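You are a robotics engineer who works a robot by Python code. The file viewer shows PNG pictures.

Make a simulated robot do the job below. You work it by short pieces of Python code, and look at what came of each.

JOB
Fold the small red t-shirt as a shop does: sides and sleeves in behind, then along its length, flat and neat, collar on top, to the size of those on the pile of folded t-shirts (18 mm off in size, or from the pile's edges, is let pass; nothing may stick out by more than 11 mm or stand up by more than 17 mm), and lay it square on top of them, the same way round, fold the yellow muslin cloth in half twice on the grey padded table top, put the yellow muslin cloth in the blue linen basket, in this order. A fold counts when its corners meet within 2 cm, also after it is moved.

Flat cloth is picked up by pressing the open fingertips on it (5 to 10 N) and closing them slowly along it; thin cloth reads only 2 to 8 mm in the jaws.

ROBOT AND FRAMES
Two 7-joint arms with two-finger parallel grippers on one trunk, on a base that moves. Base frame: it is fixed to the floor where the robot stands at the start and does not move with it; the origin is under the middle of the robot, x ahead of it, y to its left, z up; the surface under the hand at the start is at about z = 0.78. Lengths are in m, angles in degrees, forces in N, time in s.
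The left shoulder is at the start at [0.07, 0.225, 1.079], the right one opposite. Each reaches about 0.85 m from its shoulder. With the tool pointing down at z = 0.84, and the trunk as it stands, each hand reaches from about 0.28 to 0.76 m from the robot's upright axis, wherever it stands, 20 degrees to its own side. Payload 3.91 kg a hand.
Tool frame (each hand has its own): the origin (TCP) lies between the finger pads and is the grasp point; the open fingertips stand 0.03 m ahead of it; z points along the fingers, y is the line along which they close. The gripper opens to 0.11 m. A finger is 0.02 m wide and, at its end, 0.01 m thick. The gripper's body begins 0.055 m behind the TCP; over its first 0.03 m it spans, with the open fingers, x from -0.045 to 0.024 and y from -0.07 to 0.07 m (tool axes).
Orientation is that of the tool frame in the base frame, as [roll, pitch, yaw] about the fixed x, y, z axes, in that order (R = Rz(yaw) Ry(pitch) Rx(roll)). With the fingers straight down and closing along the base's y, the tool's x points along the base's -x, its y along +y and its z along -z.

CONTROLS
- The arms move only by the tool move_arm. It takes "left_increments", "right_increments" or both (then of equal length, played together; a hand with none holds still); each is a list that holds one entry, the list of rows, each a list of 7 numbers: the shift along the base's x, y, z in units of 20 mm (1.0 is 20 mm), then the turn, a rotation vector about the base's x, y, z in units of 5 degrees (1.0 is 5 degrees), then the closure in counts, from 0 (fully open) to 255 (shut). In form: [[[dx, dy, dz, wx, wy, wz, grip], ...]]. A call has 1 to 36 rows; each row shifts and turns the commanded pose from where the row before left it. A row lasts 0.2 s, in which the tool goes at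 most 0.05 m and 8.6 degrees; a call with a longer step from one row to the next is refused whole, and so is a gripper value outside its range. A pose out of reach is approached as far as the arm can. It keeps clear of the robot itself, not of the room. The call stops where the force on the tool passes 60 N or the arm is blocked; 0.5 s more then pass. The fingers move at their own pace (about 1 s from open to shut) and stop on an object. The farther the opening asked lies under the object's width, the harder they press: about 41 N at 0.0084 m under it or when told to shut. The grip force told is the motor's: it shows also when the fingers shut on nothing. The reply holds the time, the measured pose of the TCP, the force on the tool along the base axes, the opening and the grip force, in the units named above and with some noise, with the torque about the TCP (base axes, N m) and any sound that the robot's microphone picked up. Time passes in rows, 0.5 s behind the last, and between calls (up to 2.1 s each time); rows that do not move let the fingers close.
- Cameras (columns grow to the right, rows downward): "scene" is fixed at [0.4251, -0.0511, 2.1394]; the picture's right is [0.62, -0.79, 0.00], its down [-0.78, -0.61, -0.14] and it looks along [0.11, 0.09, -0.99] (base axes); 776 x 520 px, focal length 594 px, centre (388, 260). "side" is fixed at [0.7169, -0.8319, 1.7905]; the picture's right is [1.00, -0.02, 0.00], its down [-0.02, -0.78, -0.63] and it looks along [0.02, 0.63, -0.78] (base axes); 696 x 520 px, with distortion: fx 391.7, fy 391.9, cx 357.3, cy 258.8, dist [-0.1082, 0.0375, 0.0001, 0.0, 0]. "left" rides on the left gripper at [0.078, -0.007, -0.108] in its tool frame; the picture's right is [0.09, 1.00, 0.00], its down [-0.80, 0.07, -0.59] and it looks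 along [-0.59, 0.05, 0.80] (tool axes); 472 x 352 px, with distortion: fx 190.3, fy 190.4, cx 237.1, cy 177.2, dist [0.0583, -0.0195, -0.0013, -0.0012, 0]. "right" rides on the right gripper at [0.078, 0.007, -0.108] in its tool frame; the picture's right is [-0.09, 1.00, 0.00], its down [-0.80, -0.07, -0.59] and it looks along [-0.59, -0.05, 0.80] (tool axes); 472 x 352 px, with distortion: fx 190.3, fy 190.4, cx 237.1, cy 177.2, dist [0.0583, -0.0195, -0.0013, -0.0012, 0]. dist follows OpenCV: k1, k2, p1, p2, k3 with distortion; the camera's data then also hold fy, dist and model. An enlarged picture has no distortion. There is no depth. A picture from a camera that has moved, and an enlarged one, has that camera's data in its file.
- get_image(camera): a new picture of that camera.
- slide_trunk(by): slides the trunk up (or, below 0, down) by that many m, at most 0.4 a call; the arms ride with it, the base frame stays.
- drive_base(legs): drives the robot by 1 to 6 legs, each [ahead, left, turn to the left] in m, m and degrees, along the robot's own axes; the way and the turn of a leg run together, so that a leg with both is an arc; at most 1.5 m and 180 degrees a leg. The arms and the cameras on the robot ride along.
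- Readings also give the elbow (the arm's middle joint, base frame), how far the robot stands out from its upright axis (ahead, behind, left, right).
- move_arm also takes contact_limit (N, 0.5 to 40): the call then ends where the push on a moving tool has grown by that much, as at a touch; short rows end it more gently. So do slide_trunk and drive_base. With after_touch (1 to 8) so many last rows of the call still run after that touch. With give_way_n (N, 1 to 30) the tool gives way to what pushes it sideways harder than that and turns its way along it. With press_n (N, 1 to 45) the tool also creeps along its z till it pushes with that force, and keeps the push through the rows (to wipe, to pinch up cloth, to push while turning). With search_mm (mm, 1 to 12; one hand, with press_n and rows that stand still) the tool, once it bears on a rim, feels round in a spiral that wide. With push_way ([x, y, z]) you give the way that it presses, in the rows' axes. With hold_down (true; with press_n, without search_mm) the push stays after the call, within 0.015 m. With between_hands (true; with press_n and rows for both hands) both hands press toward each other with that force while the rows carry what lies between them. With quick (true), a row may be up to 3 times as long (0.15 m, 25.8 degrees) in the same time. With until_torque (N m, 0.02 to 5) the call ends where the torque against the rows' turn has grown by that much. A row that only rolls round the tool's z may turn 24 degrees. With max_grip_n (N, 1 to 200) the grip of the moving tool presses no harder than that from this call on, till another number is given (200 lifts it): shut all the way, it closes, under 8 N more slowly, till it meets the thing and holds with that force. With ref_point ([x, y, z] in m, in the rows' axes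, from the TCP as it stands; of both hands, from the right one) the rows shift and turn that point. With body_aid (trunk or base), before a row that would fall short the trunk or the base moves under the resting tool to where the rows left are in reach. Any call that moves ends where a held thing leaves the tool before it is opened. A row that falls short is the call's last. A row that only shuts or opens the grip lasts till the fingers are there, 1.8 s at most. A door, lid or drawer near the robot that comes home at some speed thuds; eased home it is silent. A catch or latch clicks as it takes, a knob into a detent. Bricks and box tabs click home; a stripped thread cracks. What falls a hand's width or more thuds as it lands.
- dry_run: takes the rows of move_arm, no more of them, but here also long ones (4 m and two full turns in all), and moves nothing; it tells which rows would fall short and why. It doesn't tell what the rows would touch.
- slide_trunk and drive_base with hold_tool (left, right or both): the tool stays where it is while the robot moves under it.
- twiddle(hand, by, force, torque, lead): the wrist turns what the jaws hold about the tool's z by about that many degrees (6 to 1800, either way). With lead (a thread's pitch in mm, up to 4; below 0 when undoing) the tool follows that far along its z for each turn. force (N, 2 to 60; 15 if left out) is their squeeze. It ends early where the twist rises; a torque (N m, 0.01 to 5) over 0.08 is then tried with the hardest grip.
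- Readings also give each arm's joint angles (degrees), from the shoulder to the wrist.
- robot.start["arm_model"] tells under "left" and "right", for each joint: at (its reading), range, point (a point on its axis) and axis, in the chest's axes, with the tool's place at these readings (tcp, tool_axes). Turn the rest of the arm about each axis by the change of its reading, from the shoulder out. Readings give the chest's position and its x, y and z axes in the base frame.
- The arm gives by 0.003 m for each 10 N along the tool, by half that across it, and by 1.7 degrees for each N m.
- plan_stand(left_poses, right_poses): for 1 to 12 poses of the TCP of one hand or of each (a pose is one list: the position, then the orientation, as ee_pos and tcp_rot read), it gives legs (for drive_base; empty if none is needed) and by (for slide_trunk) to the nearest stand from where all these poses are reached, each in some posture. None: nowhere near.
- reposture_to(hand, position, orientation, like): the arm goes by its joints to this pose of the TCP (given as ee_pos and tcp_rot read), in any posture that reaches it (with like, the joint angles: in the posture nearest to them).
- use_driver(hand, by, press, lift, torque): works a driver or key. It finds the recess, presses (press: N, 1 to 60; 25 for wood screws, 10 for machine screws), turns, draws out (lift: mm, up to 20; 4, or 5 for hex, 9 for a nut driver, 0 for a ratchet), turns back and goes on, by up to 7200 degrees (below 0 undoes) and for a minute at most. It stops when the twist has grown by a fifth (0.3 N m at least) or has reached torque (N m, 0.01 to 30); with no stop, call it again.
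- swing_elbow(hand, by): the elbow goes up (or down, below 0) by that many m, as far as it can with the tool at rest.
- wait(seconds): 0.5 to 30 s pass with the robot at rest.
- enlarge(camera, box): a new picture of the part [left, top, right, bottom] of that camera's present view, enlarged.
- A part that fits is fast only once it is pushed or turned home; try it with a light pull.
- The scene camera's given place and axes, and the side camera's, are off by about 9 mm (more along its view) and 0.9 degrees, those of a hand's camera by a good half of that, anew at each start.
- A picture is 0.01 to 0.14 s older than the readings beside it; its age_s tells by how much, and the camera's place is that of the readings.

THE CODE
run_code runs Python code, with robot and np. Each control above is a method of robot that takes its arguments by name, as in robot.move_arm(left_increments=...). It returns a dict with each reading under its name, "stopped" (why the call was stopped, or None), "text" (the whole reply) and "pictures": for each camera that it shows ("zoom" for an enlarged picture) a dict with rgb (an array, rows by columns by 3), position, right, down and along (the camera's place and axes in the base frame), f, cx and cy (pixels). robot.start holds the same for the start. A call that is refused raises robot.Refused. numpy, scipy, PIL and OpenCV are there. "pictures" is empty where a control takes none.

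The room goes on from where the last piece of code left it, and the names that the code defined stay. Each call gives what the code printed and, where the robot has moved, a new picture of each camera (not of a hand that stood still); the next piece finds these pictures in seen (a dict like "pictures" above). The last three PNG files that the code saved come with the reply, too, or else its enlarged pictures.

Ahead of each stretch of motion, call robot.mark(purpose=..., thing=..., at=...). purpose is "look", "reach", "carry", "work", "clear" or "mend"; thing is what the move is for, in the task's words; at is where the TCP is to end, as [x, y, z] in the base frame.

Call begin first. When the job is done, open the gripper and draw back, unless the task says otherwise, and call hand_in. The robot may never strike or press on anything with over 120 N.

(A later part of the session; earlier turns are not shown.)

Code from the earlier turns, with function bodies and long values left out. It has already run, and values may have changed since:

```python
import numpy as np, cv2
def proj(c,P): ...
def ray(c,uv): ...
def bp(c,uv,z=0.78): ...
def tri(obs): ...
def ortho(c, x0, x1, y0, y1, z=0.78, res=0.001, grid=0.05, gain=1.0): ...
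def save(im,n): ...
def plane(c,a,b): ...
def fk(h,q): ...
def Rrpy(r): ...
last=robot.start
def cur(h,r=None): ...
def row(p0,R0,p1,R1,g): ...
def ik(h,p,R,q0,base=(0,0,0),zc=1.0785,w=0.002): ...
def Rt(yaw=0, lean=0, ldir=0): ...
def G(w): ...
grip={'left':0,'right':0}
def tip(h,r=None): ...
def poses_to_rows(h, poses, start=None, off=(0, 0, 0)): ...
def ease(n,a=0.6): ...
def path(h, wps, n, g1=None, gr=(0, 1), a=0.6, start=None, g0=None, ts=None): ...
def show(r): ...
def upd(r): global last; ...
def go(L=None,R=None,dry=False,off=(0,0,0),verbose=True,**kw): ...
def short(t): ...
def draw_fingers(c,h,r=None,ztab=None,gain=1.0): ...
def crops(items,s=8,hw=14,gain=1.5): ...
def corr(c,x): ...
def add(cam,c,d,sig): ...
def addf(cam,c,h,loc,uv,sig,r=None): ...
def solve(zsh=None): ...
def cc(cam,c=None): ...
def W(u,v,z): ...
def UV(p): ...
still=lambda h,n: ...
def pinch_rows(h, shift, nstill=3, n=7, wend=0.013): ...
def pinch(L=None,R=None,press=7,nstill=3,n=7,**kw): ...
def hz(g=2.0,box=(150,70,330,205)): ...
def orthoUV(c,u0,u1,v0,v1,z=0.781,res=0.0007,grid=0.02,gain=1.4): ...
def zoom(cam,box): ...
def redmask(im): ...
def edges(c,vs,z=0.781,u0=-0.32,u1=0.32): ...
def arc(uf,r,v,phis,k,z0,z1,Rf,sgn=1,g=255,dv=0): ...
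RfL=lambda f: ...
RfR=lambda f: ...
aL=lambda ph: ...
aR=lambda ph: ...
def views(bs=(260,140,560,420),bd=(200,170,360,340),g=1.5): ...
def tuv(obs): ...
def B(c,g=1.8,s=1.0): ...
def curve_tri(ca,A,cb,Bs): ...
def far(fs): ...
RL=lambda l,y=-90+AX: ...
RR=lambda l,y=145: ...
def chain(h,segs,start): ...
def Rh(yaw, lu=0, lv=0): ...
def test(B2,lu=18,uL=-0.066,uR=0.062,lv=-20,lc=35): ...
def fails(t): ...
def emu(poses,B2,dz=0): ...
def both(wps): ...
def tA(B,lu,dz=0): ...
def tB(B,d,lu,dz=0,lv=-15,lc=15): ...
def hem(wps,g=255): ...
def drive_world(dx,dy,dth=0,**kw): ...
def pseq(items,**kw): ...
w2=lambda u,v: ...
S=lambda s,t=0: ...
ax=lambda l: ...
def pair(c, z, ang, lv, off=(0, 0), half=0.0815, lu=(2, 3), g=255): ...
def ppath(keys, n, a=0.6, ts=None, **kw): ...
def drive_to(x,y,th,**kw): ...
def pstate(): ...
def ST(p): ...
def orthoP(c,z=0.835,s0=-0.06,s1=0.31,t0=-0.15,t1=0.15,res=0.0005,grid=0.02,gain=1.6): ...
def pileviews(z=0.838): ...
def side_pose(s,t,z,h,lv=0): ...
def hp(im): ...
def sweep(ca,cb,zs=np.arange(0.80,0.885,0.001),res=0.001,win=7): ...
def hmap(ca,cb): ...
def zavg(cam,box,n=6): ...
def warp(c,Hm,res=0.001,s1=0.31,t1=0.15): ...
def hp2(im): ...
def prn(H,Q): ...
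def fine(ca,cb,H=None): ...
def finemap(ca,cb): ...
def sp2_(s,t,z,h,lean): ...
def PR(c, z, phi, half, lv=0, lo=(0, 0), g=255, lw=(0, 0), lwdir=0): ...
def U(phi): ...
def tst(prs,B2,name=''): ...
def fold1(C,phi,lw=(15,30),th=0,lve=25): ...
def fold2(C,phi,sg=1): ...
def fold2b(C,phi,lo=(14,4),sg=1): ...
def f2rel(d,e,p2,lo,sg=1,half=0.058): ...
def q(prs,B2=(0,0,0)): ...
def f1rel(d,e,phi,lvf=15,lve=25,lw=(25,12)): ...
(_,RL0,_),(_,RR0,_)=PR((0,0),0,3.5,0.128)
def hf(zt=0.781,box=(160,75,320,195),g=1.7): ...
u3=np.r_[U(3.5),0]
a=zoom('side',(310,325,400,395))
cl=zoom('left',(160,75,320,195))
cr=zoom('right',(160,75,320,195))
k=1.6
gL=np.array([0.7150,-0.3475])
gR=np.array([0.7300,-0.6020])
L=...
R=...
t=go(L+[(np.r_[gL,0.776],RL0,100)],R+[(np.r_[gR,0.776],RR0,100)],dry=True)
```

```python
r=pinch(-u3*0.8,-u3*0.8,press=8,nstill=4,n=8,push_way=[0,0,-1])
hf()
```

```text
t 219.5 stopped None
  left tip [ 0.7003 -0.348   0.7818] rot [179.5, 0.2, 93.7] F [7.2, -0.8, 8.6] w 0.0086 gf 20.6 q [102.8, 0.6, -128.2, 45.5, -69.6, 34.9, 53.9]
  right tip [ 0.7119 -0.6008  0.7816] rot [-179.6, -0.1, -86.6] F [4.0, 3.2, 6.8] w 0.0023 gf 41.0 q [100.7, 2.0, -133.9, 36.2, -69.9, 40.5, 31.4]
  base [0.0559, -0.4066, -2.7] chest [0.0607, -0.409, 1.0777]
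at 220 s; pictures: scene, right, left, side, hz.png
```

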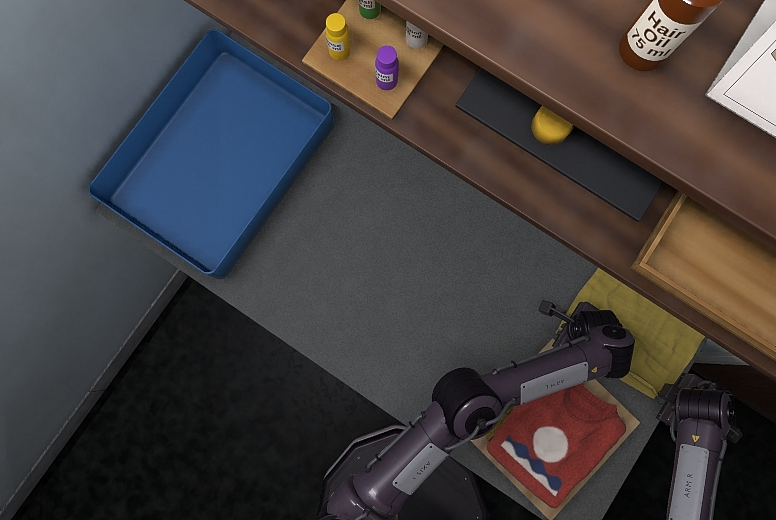

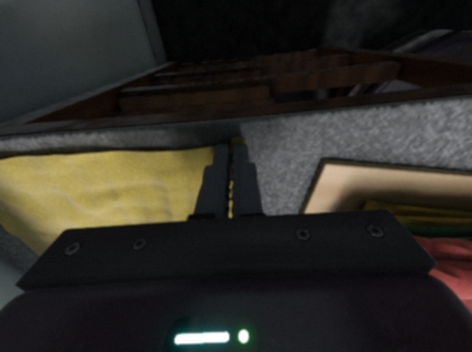

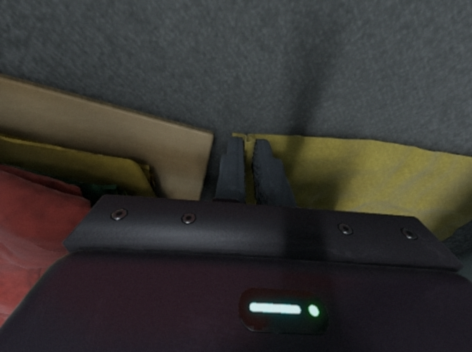

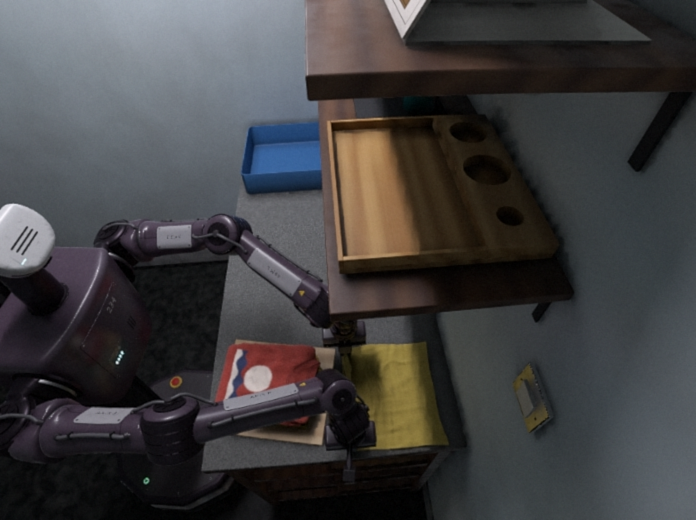

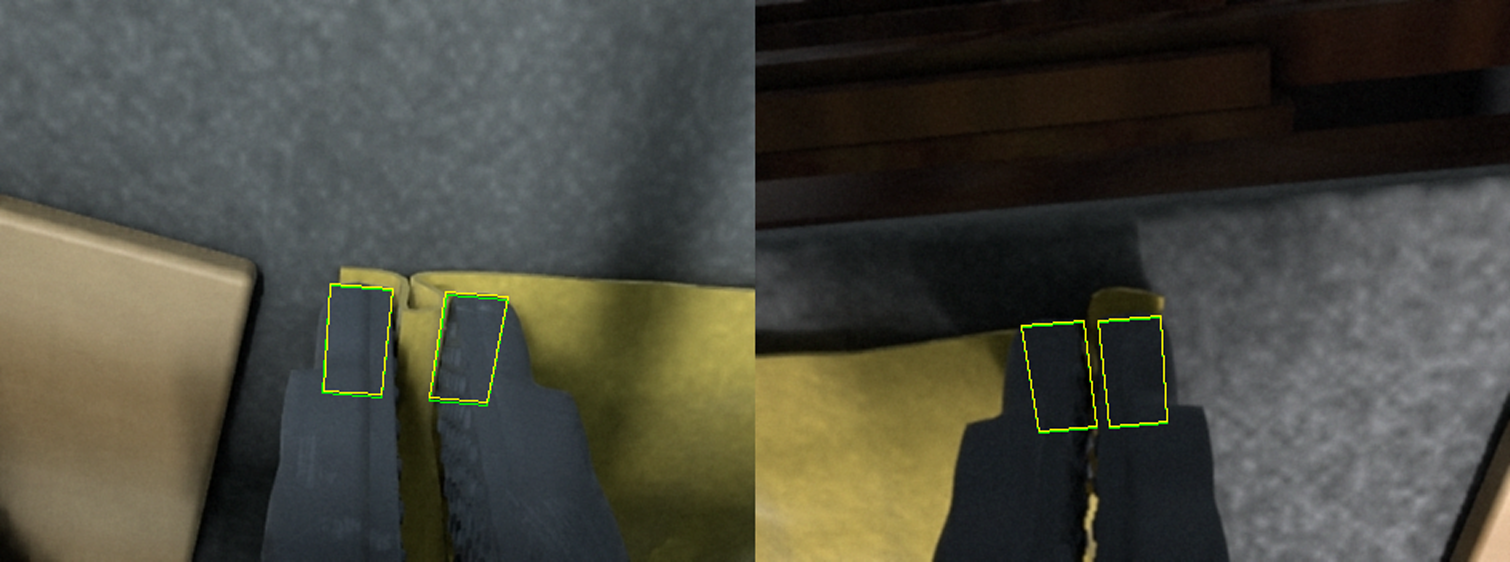

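```python
def pgo(prs,n,a=0.6,g1=(None,None),gr=(0,1),ts=None,dry=False,check=True,**kw):
    if ts is None:
        P=[(tip('left')+tip('right'))/2]+[(p[0][0]+p[1][0])/2 for p in prs]
        Rs=[cur('left')[1]]+[p[0][1] for p in prs]
        d=np.array([max(np.linalg.norm(P[i+1]-P[i]),(Rs[i+1]*Rs[i].inv()).magnitude()*0.25,1e-4) for i in range(len(prs))]); ts=np.cumsum(d)/d.sum()
    L=path('left',[p[0][:2] for p in prs],n,a=a,g1=g1[0],gr=gr,ts=ts); R=path('right',[p[1][:2] for p in prs],n,a=a,g1=g1[1],gr=gr,ts=ts)
    sep=[np.linalg.norm(l[0]-r[0]) for l,r in zip(L,R)]; print('sep %.4f..%.4f'%(min(sep),max(sep)))
    if dry or check:
        t=go(L,R,dry=True)
        if dry or fails(t): print('DRY',short(t),fails(t)); return None
    return go(L,R,**kw)
m=(tip('left')+tip('right'))/2; d=tip('left')-tip('right'); ph=np.degrees(np.arctan2(-d[0],d[1])); print(m,np.linalg.norm(d),ph)
HS=0.126
prs=[PR(m[:2]+[0.006,0],0.83,ph,HS,3),PR(m[:2]+[0.022,0],0.93,ph,HS,17),PR(m[:2]+[0.028,0],1.04,ph,HS,32)]
robot.mark(purpose='carry',thing='yellow muslin cloth',at=[0.72,-0.348,1.065])
pgo(prs,18)
a=zoom('side',(230,300,470,480)); save(B(a,1.8,1.4),'p2.png')
```

```text
[ 0.7061 -0.4744  0.7817] 0.25312029419993815 2.6366804778015225
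sep 0.2520..0.2529
t 224.3 stopped None
  left tip [ 0.7264 -0.3492  1.0332] rot [148.8, -0.3, 92.7] F [1.2, 0.2, -0.4] w 0.009 gf 21.5 q [130.5, 13.4, -116.1, 72.4, -72.4, 14.0, 63.8]
  right tip [ 0.7376 -0.6015  1.0344] rot [-148.2, -0.1, -87.2] F [2.5, 2.4, -0.6] w 0.0023 gf 41.1 q [128.2, 24.9, -114.8, 72.4, -68.1, 13.9, 44.0]
  base [0.0558, -0.4066, -2.7] chest [0.0613, -0.4095, 1.0788]
at 225 s; pictures: scene, right, left, side, p2.png
```

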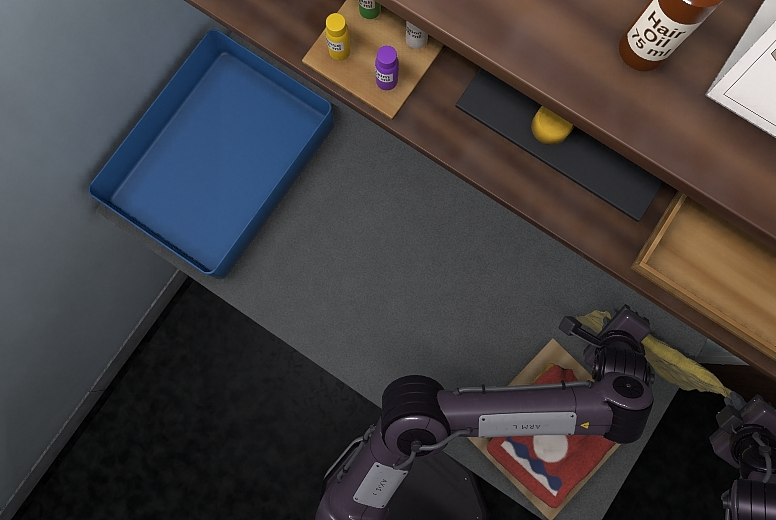

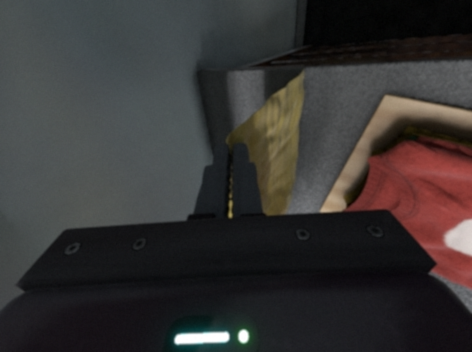

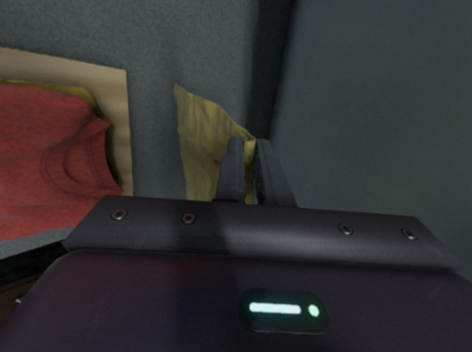

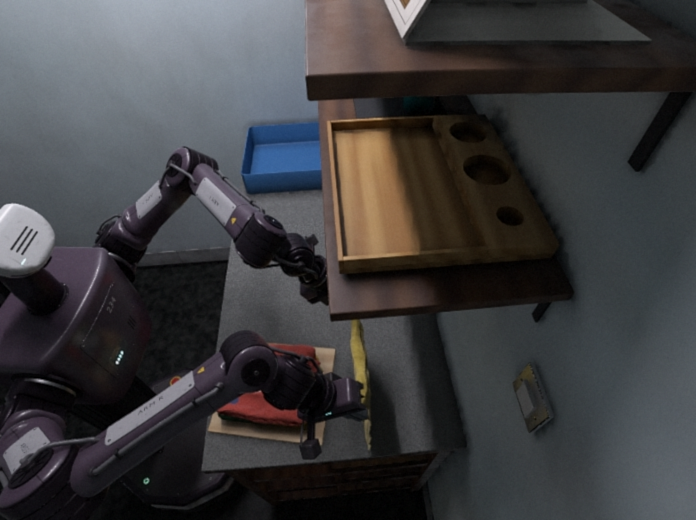

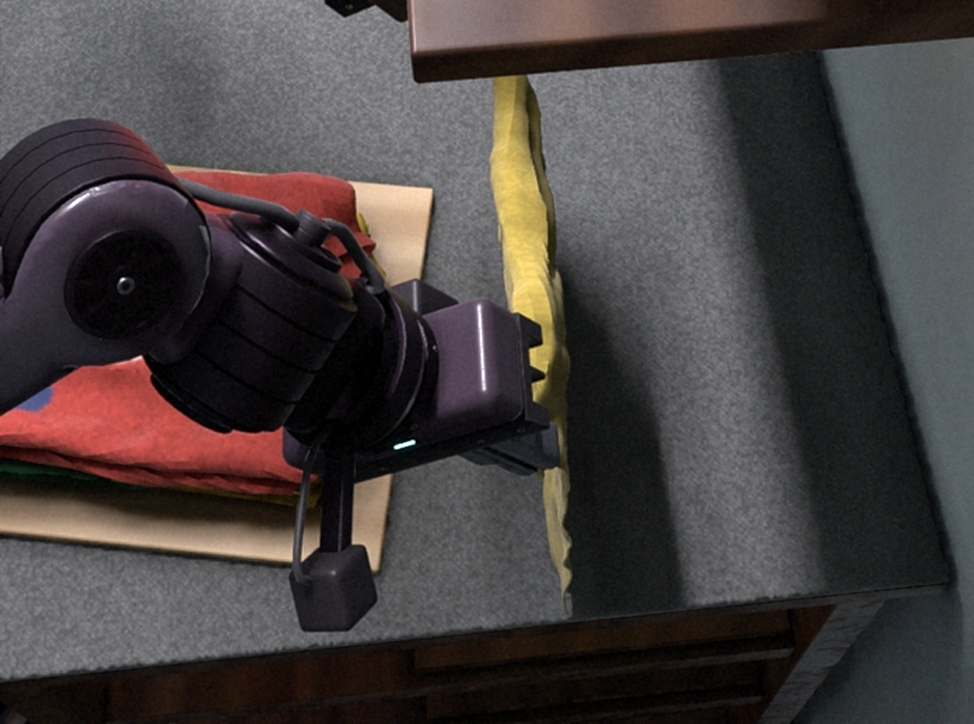

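```python
hf(zt=None,box=(190,100,300,183),g=2.2)
print(grip)
cl=zoom('left',(140,50,320,185)); cr=zoom('right',(180,40,360,175)); sd=zoom('side',(300,300,420,480)); sc=zoom('scene',(560,290,760,430))
save(np.hstack([B(cl,2.0,1.5),B(cr,2.0,1.5)]),'h.png'); save(B(sc,1.7,1.2),'p1.png')
```

```text
{'left': 255, 'right': 255}
at 226 s; pictures: hz.png, h.png, p1.png
```

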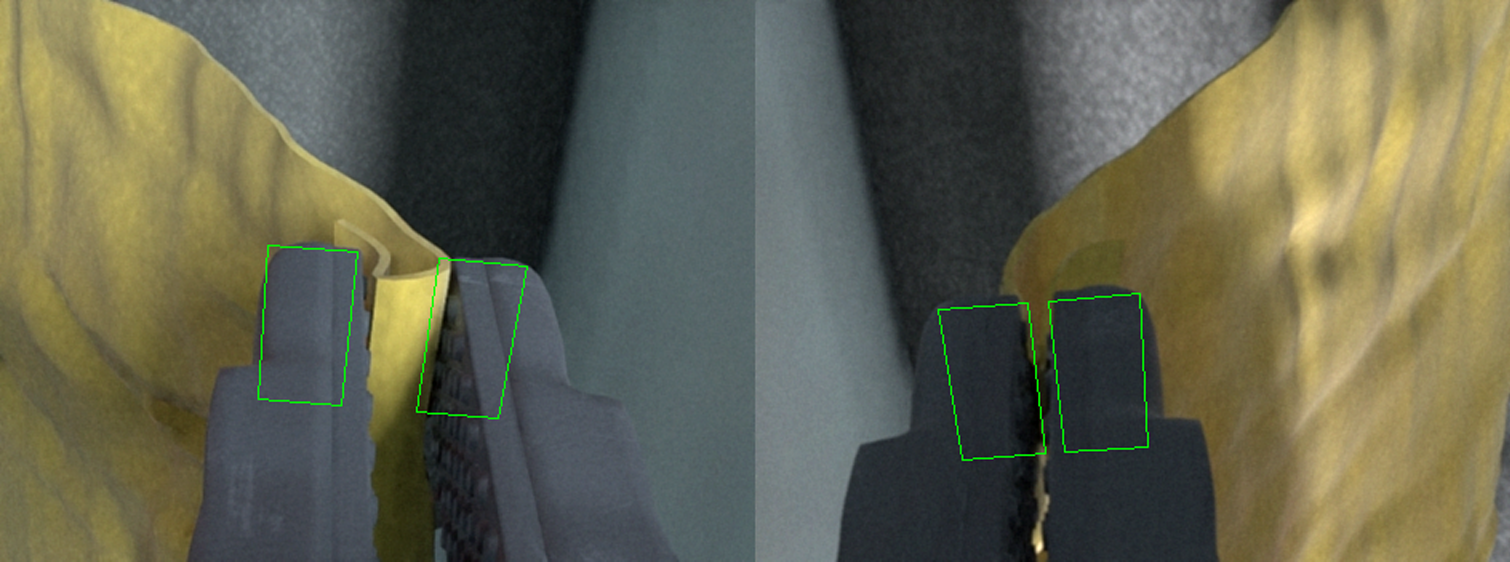

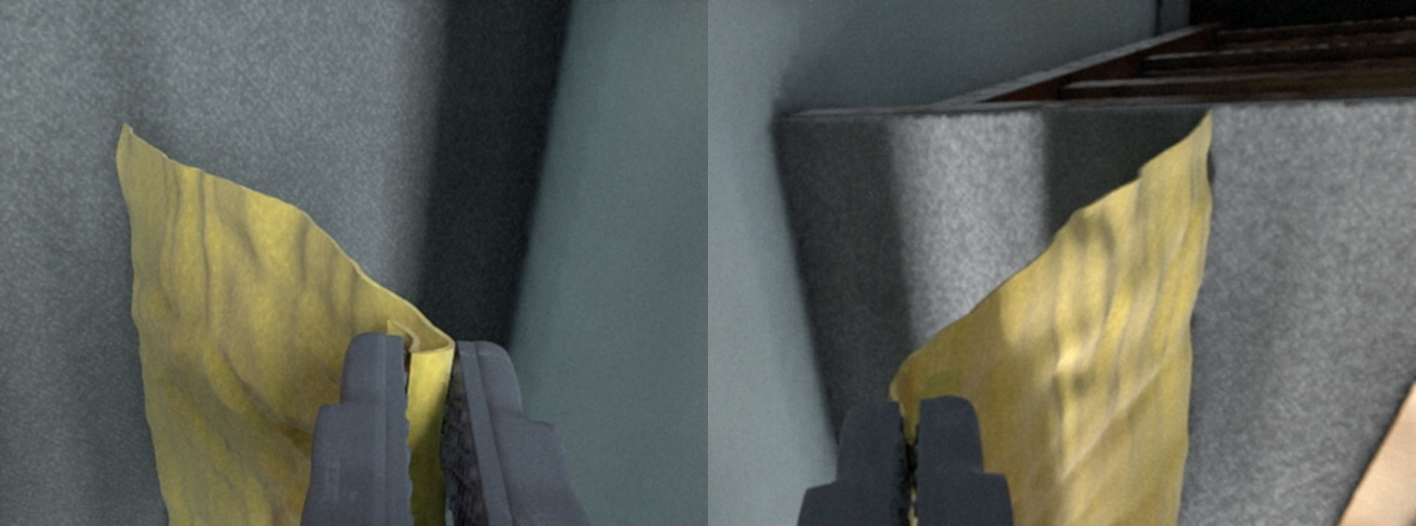

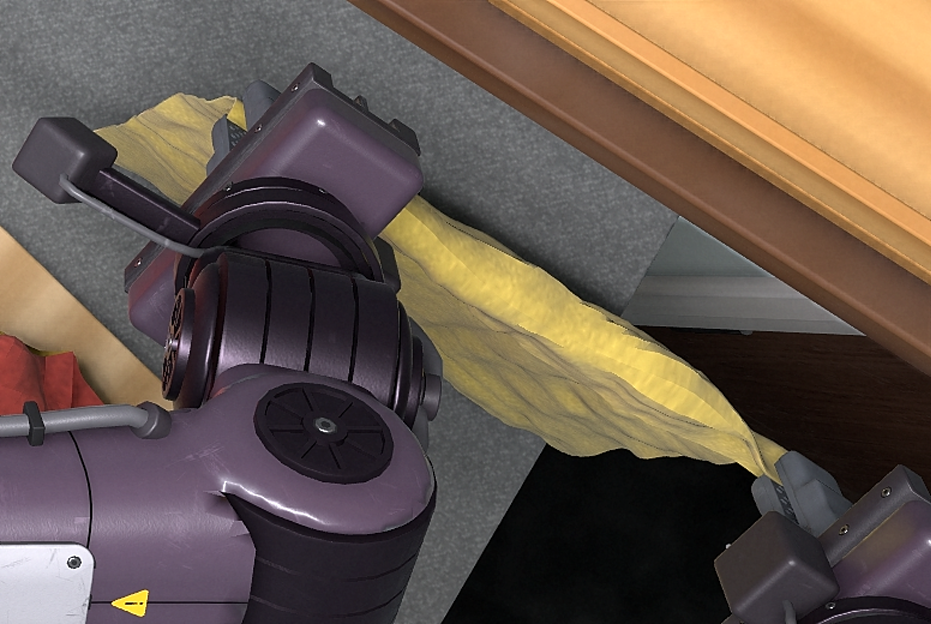

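```python
robot.mark(purpose='carry',thing='yellow muslin cloth',at=[0.69,0.23,1.06])
drive_to(0.032,0.08,5.0)
a=zoom('side',(180,130,400,330)); save(B(a,1.8,1.4),'p2.png')
```

```text
t 229.2 stopped None
  left tip [0.6892 0.2276 1.0336] rot [148.8, -0.4, 100.5] F [2.1, 0.5, -0.5] w 0.009 gf 20.4 q [130.5, 13.4, -116.1, 72.5, -72.5, 14.0, 63.8]
  right tip [ 0.7351 -0.0206  1.0344] rot [-148.1, 0.0, -79.4] F [1.8, 2.9, -1.2] w 0.0023 gf 40.9 q [128.2, 24.9, -114.8, 72.4, -68.1, 13.9, 44.0]
  base [0.0331, 0.0793, 5.0] chest [0.0388, 0.0775, 1.0788]
at 230 s; pictures: scene, right, left, side, p2.png
```

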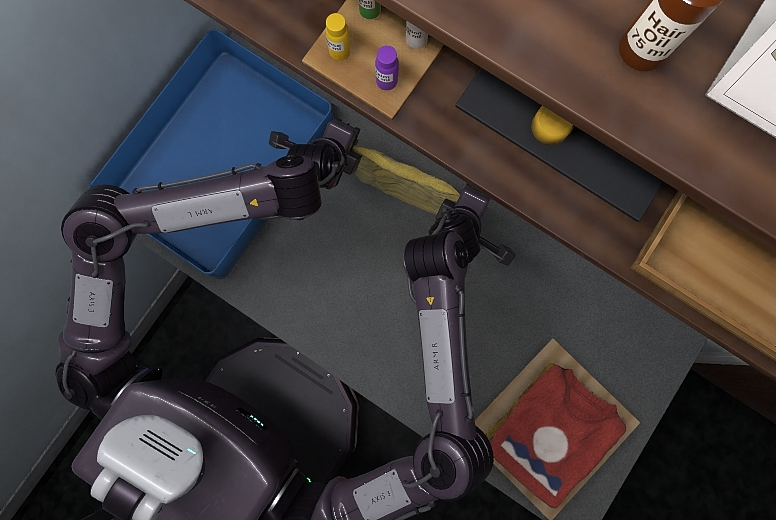

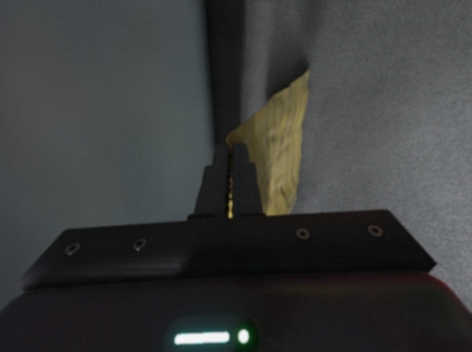

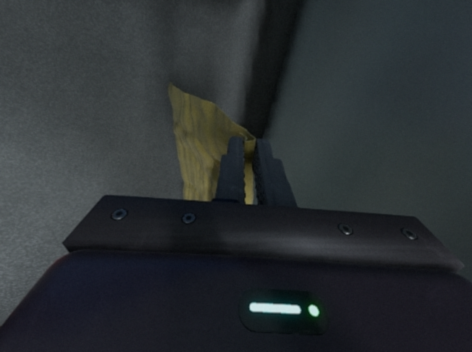

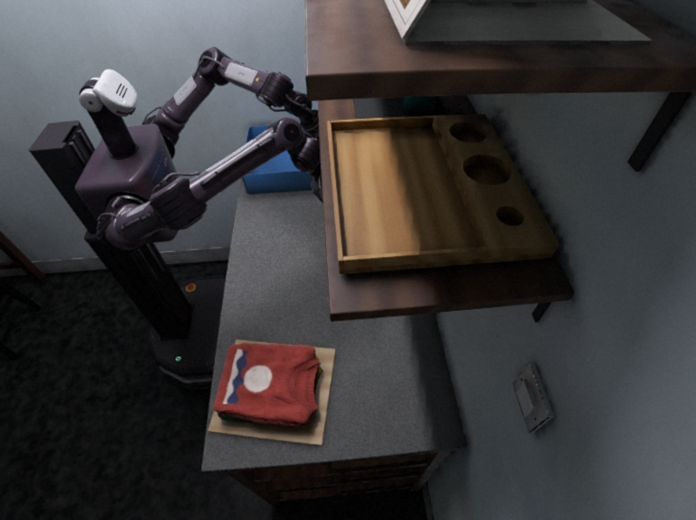

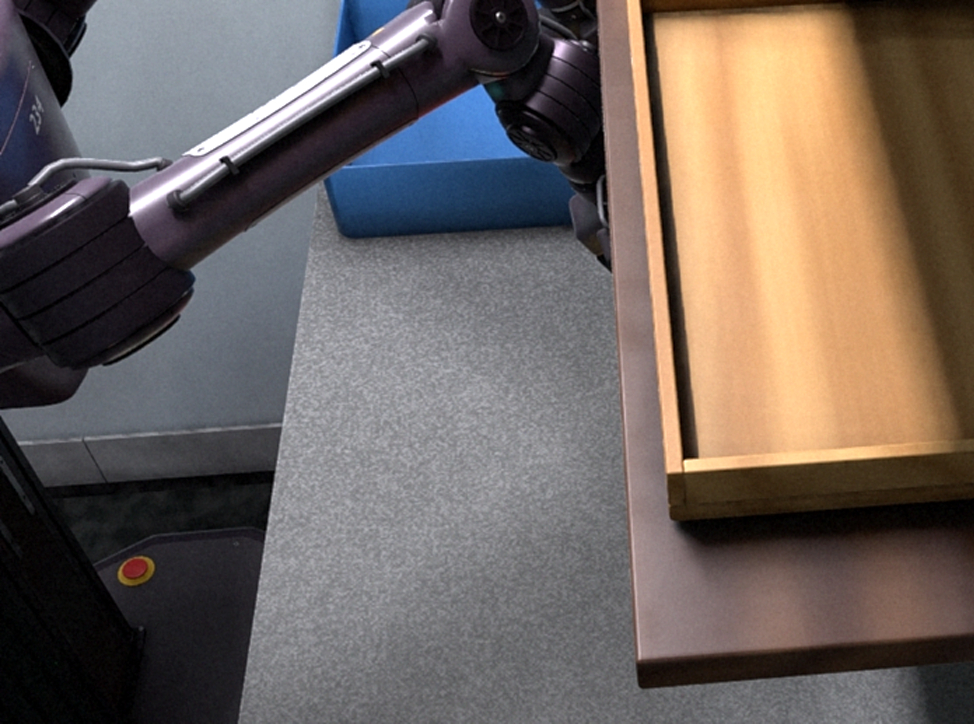

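```python
sp,dp=pileviews()
cl=zoom('left',(130,50,290,170)); cr=zoom('right',(200,40,360,160)); sc=zoom('scene',(335,125,485,235))
save(np.hstack([B(cl,2.4,1.5),B(cr,2.4,1.5)]),'h.png'); save(B(sc,1.8,1.3),'p2.png')
```

```text
at 230 s; pictures: p1.png, h.png, p2.png
```

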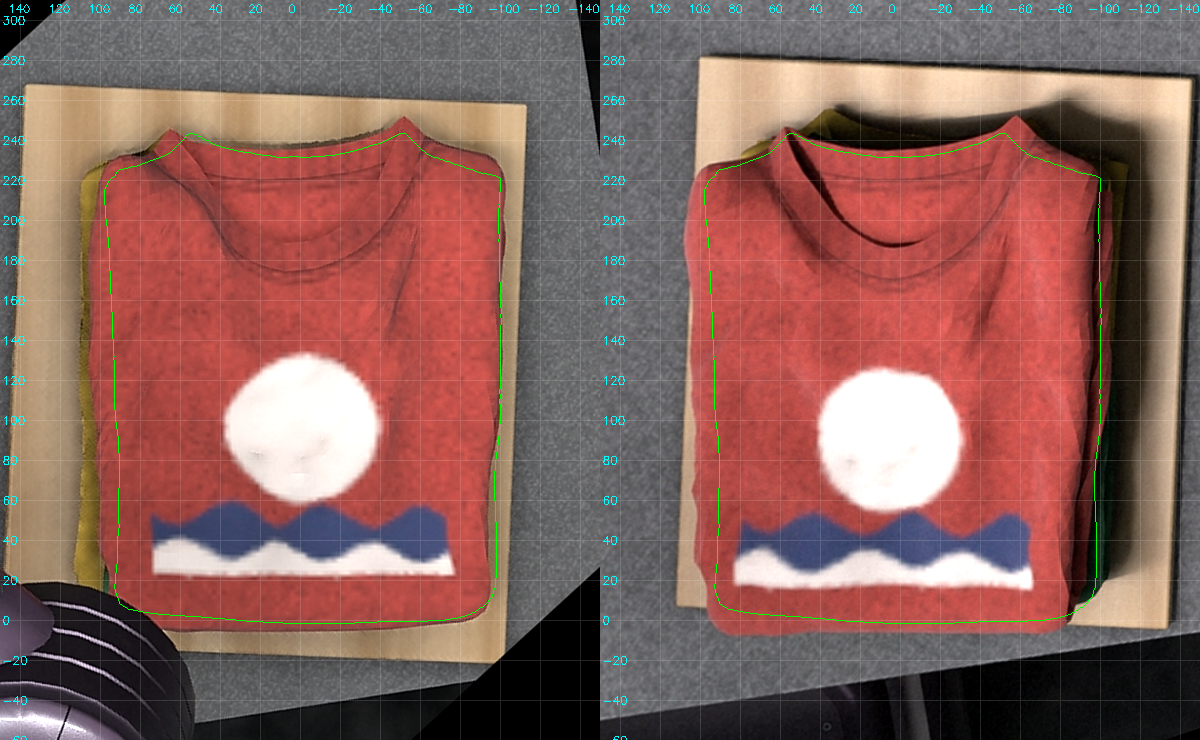

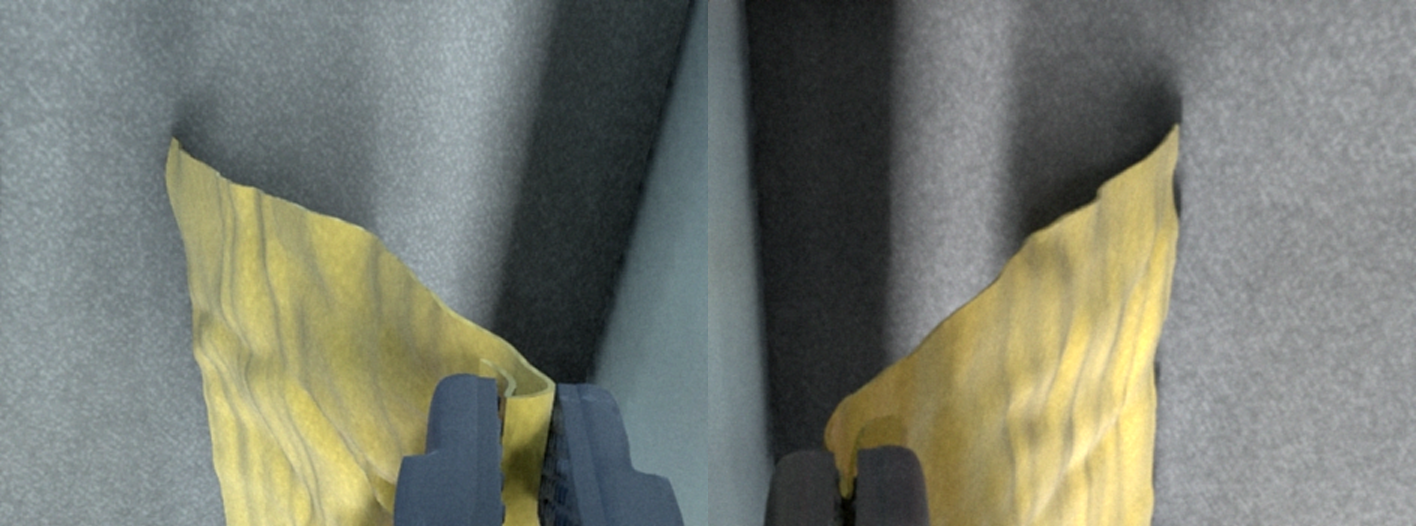

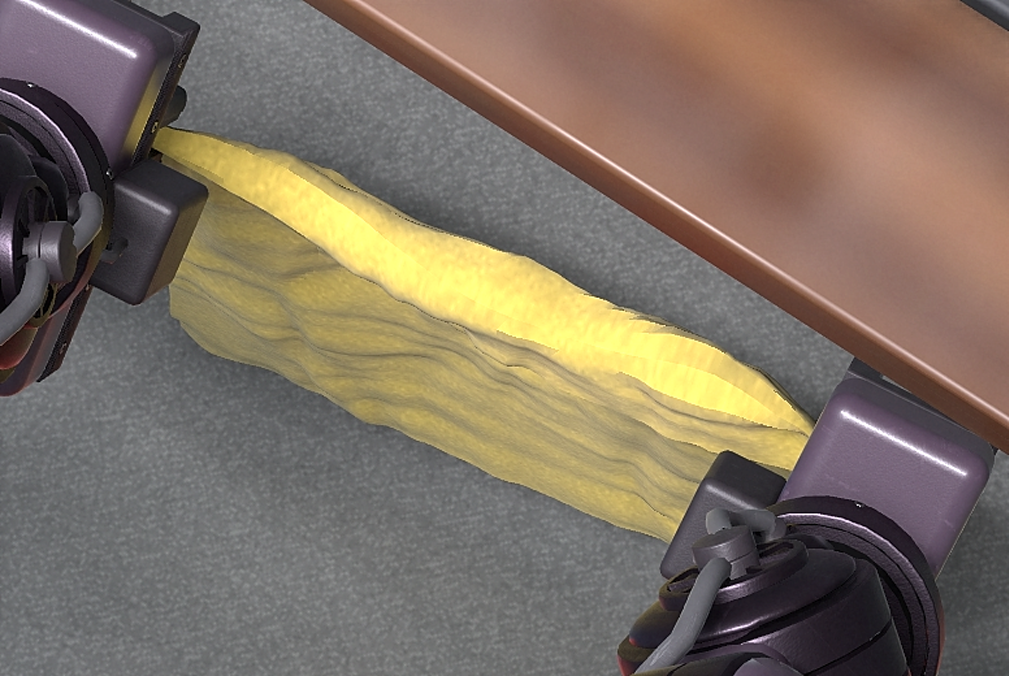

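```python
print(tri([(sc,(170/1.3,315/1.3)),(cl,(175/1.5,138/1.5))]))
bx,by,bt=last['robot x, y, heading']
def REL(d,e): return np.array([bx,by])+d*U(bt)+e*U(bt+90)
PH1=bt-34; u1=U(PH1); n1=U(PH1+90); F1=REL(0.478,-0.05)-0.071*u1; print(F1,PH1)
m=(tip('left')+tip('right'))/2
prs=[PR((m[:2]+F1-0.045*u1)/2,1.04,(10.5+PH1)/2,HS,20,lw=(4,0),lwdir=bt),
     PR(F1-0.047*u1,1.036,PH1,HS,8,lw=(8,0),lwdir=bt),
     PR(F1-0.028*u1,1.012,PH1,HS,8,lw=(7,0),lwdir=bt),
     PR(F1+0.09*u1,0.928,PH1,HS,11,lw=(3,0),lwdir=bt),
     PR(F1+0.206*u1,0.85,PH1,HS,15)]
ts=[0.24,0.50,0.59,0.78,1.0]
pgo(prs,34,ts=ts,dry=True)
```

```text
(array([0.6894, 0.2347, 0.8177]), [array([ 0.5, -1.1]), array([-1. , -0.1])])
[0.4515 0.1056] -29.0
sep 0.2503..0.2523
DRY OK {}
at 230 s; pictures: scene, side
```

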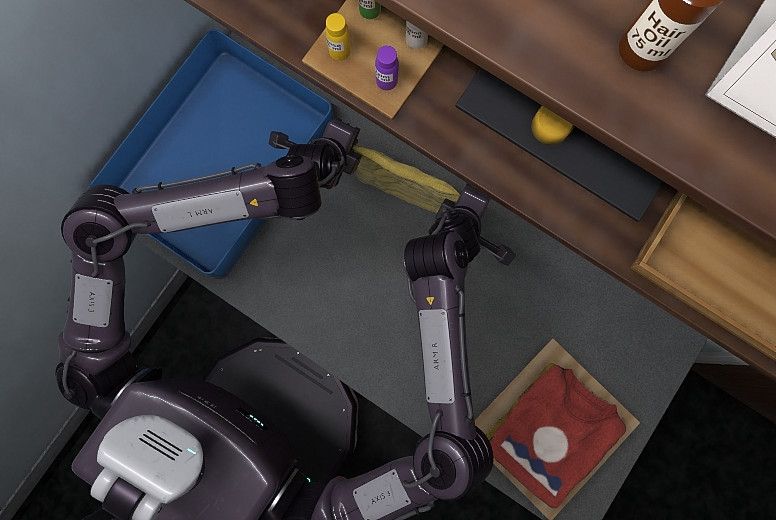

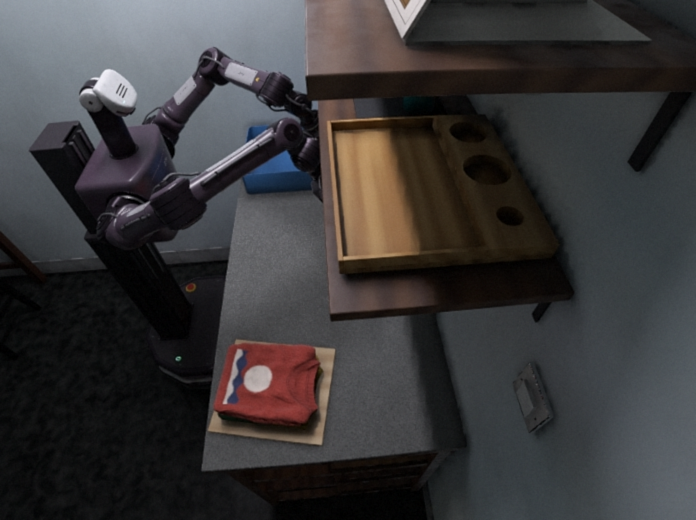

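```python
robot.mark(purpose='work',thing='yellow muslin cloth',at=[float(v) for v in prs[-1][0][0]+[0,0,0.03]])
pgo(prs,34,ts=ts,check=False)
def orthoF(c,z=0.7815,a0=-0.08,a1=0.30,b0=-0.2,b1=0.2,res=0.0005,grid=0.02,gain=1.6):
    ss=np.arange(a1,a0,-res); tt=np.arange(b1,b0,-res); A,T=np.meshgrid(ss,tt,indexing='ij')
    XY=F1+A.ravel()[:,None]*u1+T.ravel()[:,None]*n1
    uv=np.nan_to_num(proj(c,np.c_[XY,np.full(A.size,z)]),nan=-10).astype(np.float32)
    im=cv2.remap(np.ascontiguousarray(c['rgb']),uv[:,0].reshape(A.shape),uv[:,1].reshape(A.shape),cv2.INTER_CUBIC)
    im=np.clip(im.astype(float)*gain,0,255).astype(np.uint8)
    if grid:
        ov=im.copy(); gs=np.arange(np.ceil(a0/grid),a1/grid)*grid; gt=np.arange(np.ceil(b0/grid),b1/grid)*grid
        for g in gs: r=int(round((a1-g)/res)); cv2.line(ov,(0,r),(im.shape[1],r),(255,255,255),1)
        for g in gt: q_=int(round((b1-g)/res)); cv2.line(ov,(q_,0),(q_,im.shape[0]),(255,255,255),1)
        im=cv2.addWeighted(ov,0.16,im,0.84,0)
        for g in gs: r=int(round((a1-g)/res)); cv2.putText(im,'%d'%round(g*1000),(2,r+4),0,0.38,(0,255,255),1)
        for g in gt: q_=int(round((b1-g)/res)); cv2.putText(im,'%d'%round(g*1000),(q_-12,12),0,0.36,(0,255,255),1)
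    return im
def AB(p): p=np.array(p,float).reshape(-1)[:2]-F1; return np.array([p@u1,p@n1])
def XY(a,b): return F1+a*u1+b*n1
def mviews(z=0.7815,**kw):
    s_=zoom('scene',(235,150,485,360)); d_=zoom('side',(215,175,345,295))
    save(np.hstack([orthoF(s_,z,**kw),orthoF(d_,z,gain=1.9,**kw)]),'m.png'); return s_,d_
ms,md=mviews()
```

```text
sep 0.2503..0.2523
t 237.3 stopped None
  left tip [0.6926 0.1168 0.8501] rot [165.1, 0.0, 61.0] F [2.0, 0.6, -2.3] w 0.009 gf 21.5 q [112.2, -2.6, -126.3, 55.5, -54.9, 31.6, 33.0]
  right tip [ 0.5708 -0.1039  0.8503] rot [-165.2, 0.1, -118.8] F [-1.0, 0.9, 0.7] w 0.0023 gf 41.2 q [130.1, 36.0, -131.3, 108.0, -68.1, 10.3, 98.7]
  base [0.033, 0.0796, 5.0] chest [0.0386, 0.0783, 1.0786]
at 237 s; pictures: scene, right, left, side, m.png
```

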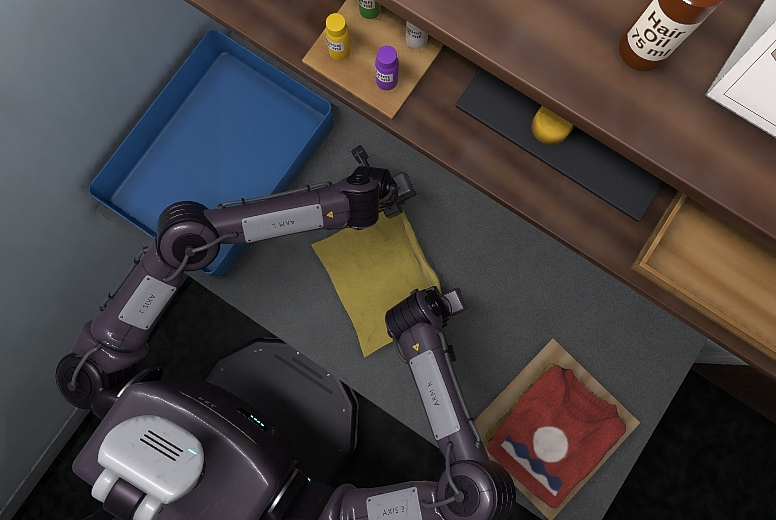

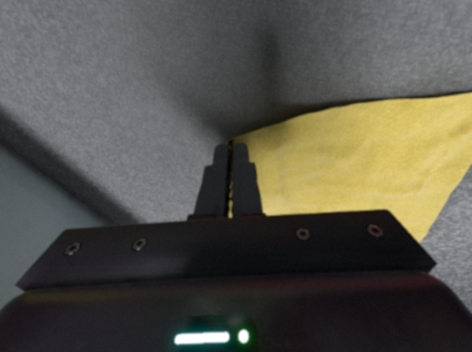

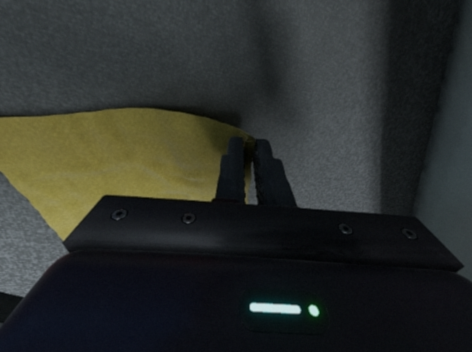

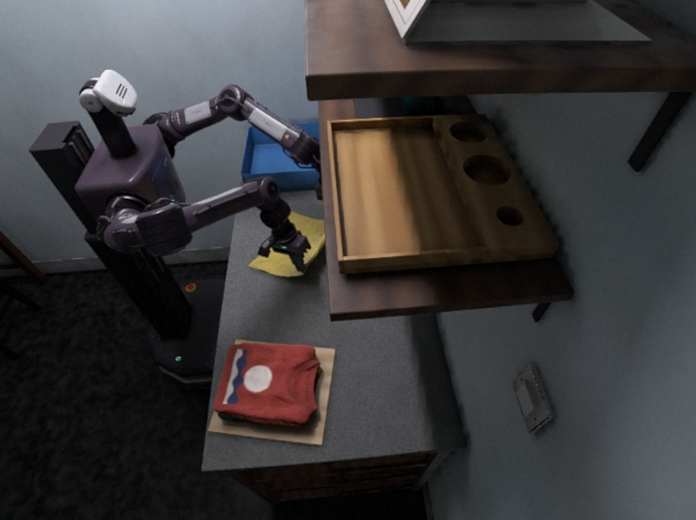

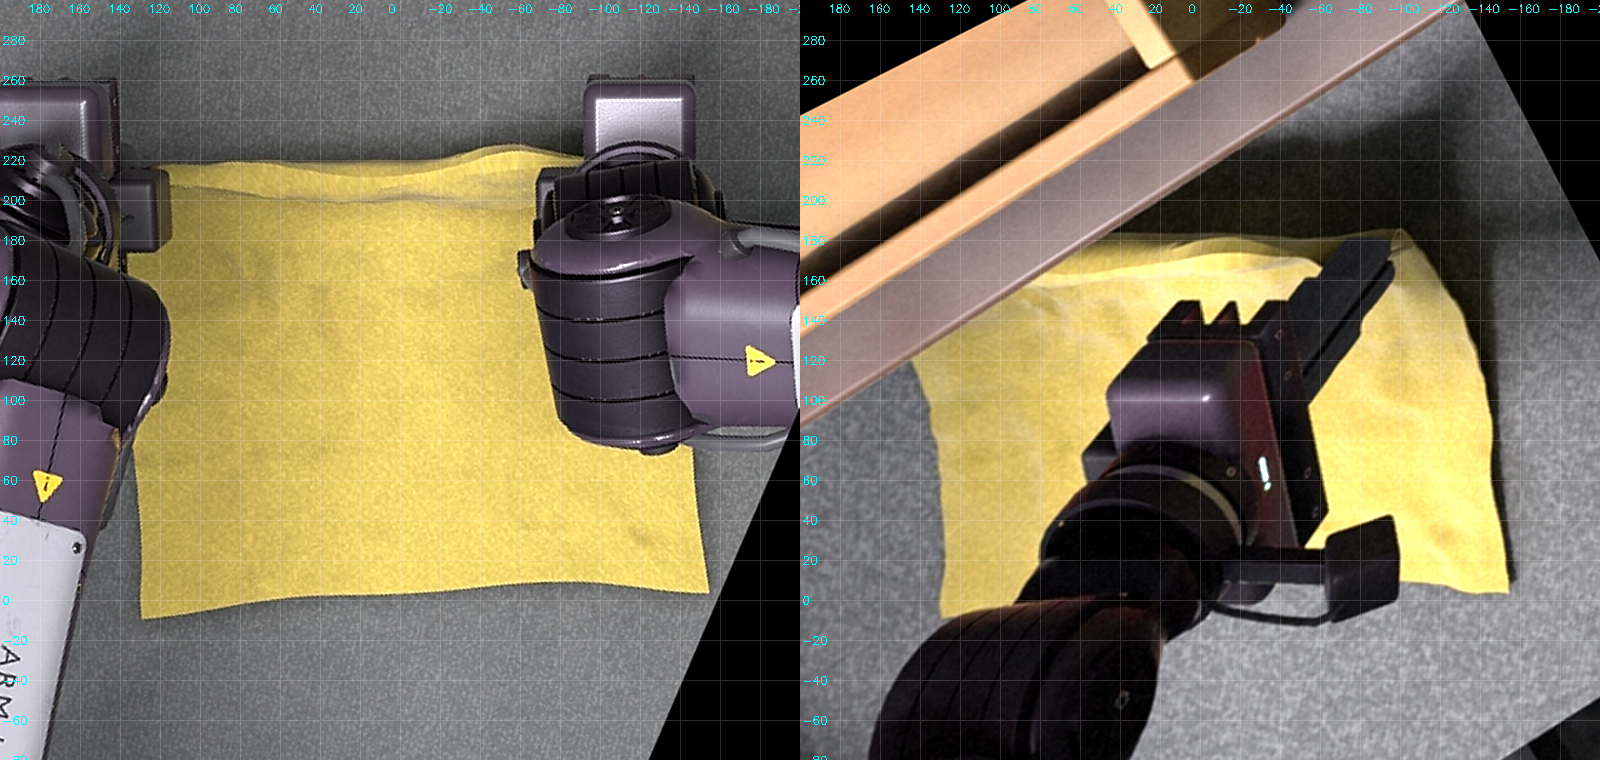

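```python
cA=XY(-0.009,0.129); cB=XY(0.0035,-0.1545)
d=cA-cB; PH1=float(np.degrees(np.arctan2(-d[0],d[1]))); F1=(cA+cB)/2; u1=U(PH1); n1=U(PH1+90); print(F1,PH1,AB(tip('left')),AB(tip('right')))
prs=[PR(XY(0.16,0.002),0.862,PH1-1,HS,12),PR(XY(0.11,0.0015),0.855,PH1,HS,6),PR(XY(0.070,0.0015),0.828,PH1,HS,0),PR(XY(0.046,0.0015),0.792,PH1,HS,-5)]
robot.mark(purpose='work',thing='yellow muslin cloth',at=[float(v) for v in prs[-1][0][0]+[0,0,0.03]])
r=pgo(prs,18)
hf(zt=None,box=(150,70,330,205),g=1.8)
ms,md=mviews(a1=0.2)
```

```text
[0.443  0.0958] -26.47536624386439 [0.2141 0.1301] [ 0.2035 -0.1217]
sep 0.2520..0.2521
t 241.7 stopped None
  left tip [0.5419 0.1903 0.7922] rot [-175.2, -0.1, 63.6] F [1.1, 0.4, 0.3] w 0.0086 gf 20.7 q [115.2, 9.3, -126.7, 83.8, -64.4, 31.0, 40.4]
  right tip [ 0.4295 -0.0355  0.7924] rot [175.3, -0.1, -116.5] F [2.1, -0.3, 0.2] w 0.0023 gf 40.9 q [121.9, 38.8, -125.2, 122.5, -63.8, 17.5, 110.8]
  base [0.033, 0.0796, 5.0] chest [0.038, 0.0787, 1.0782]
at 242 s; pictures: scene, right, left, side, hz.png, m.png
```

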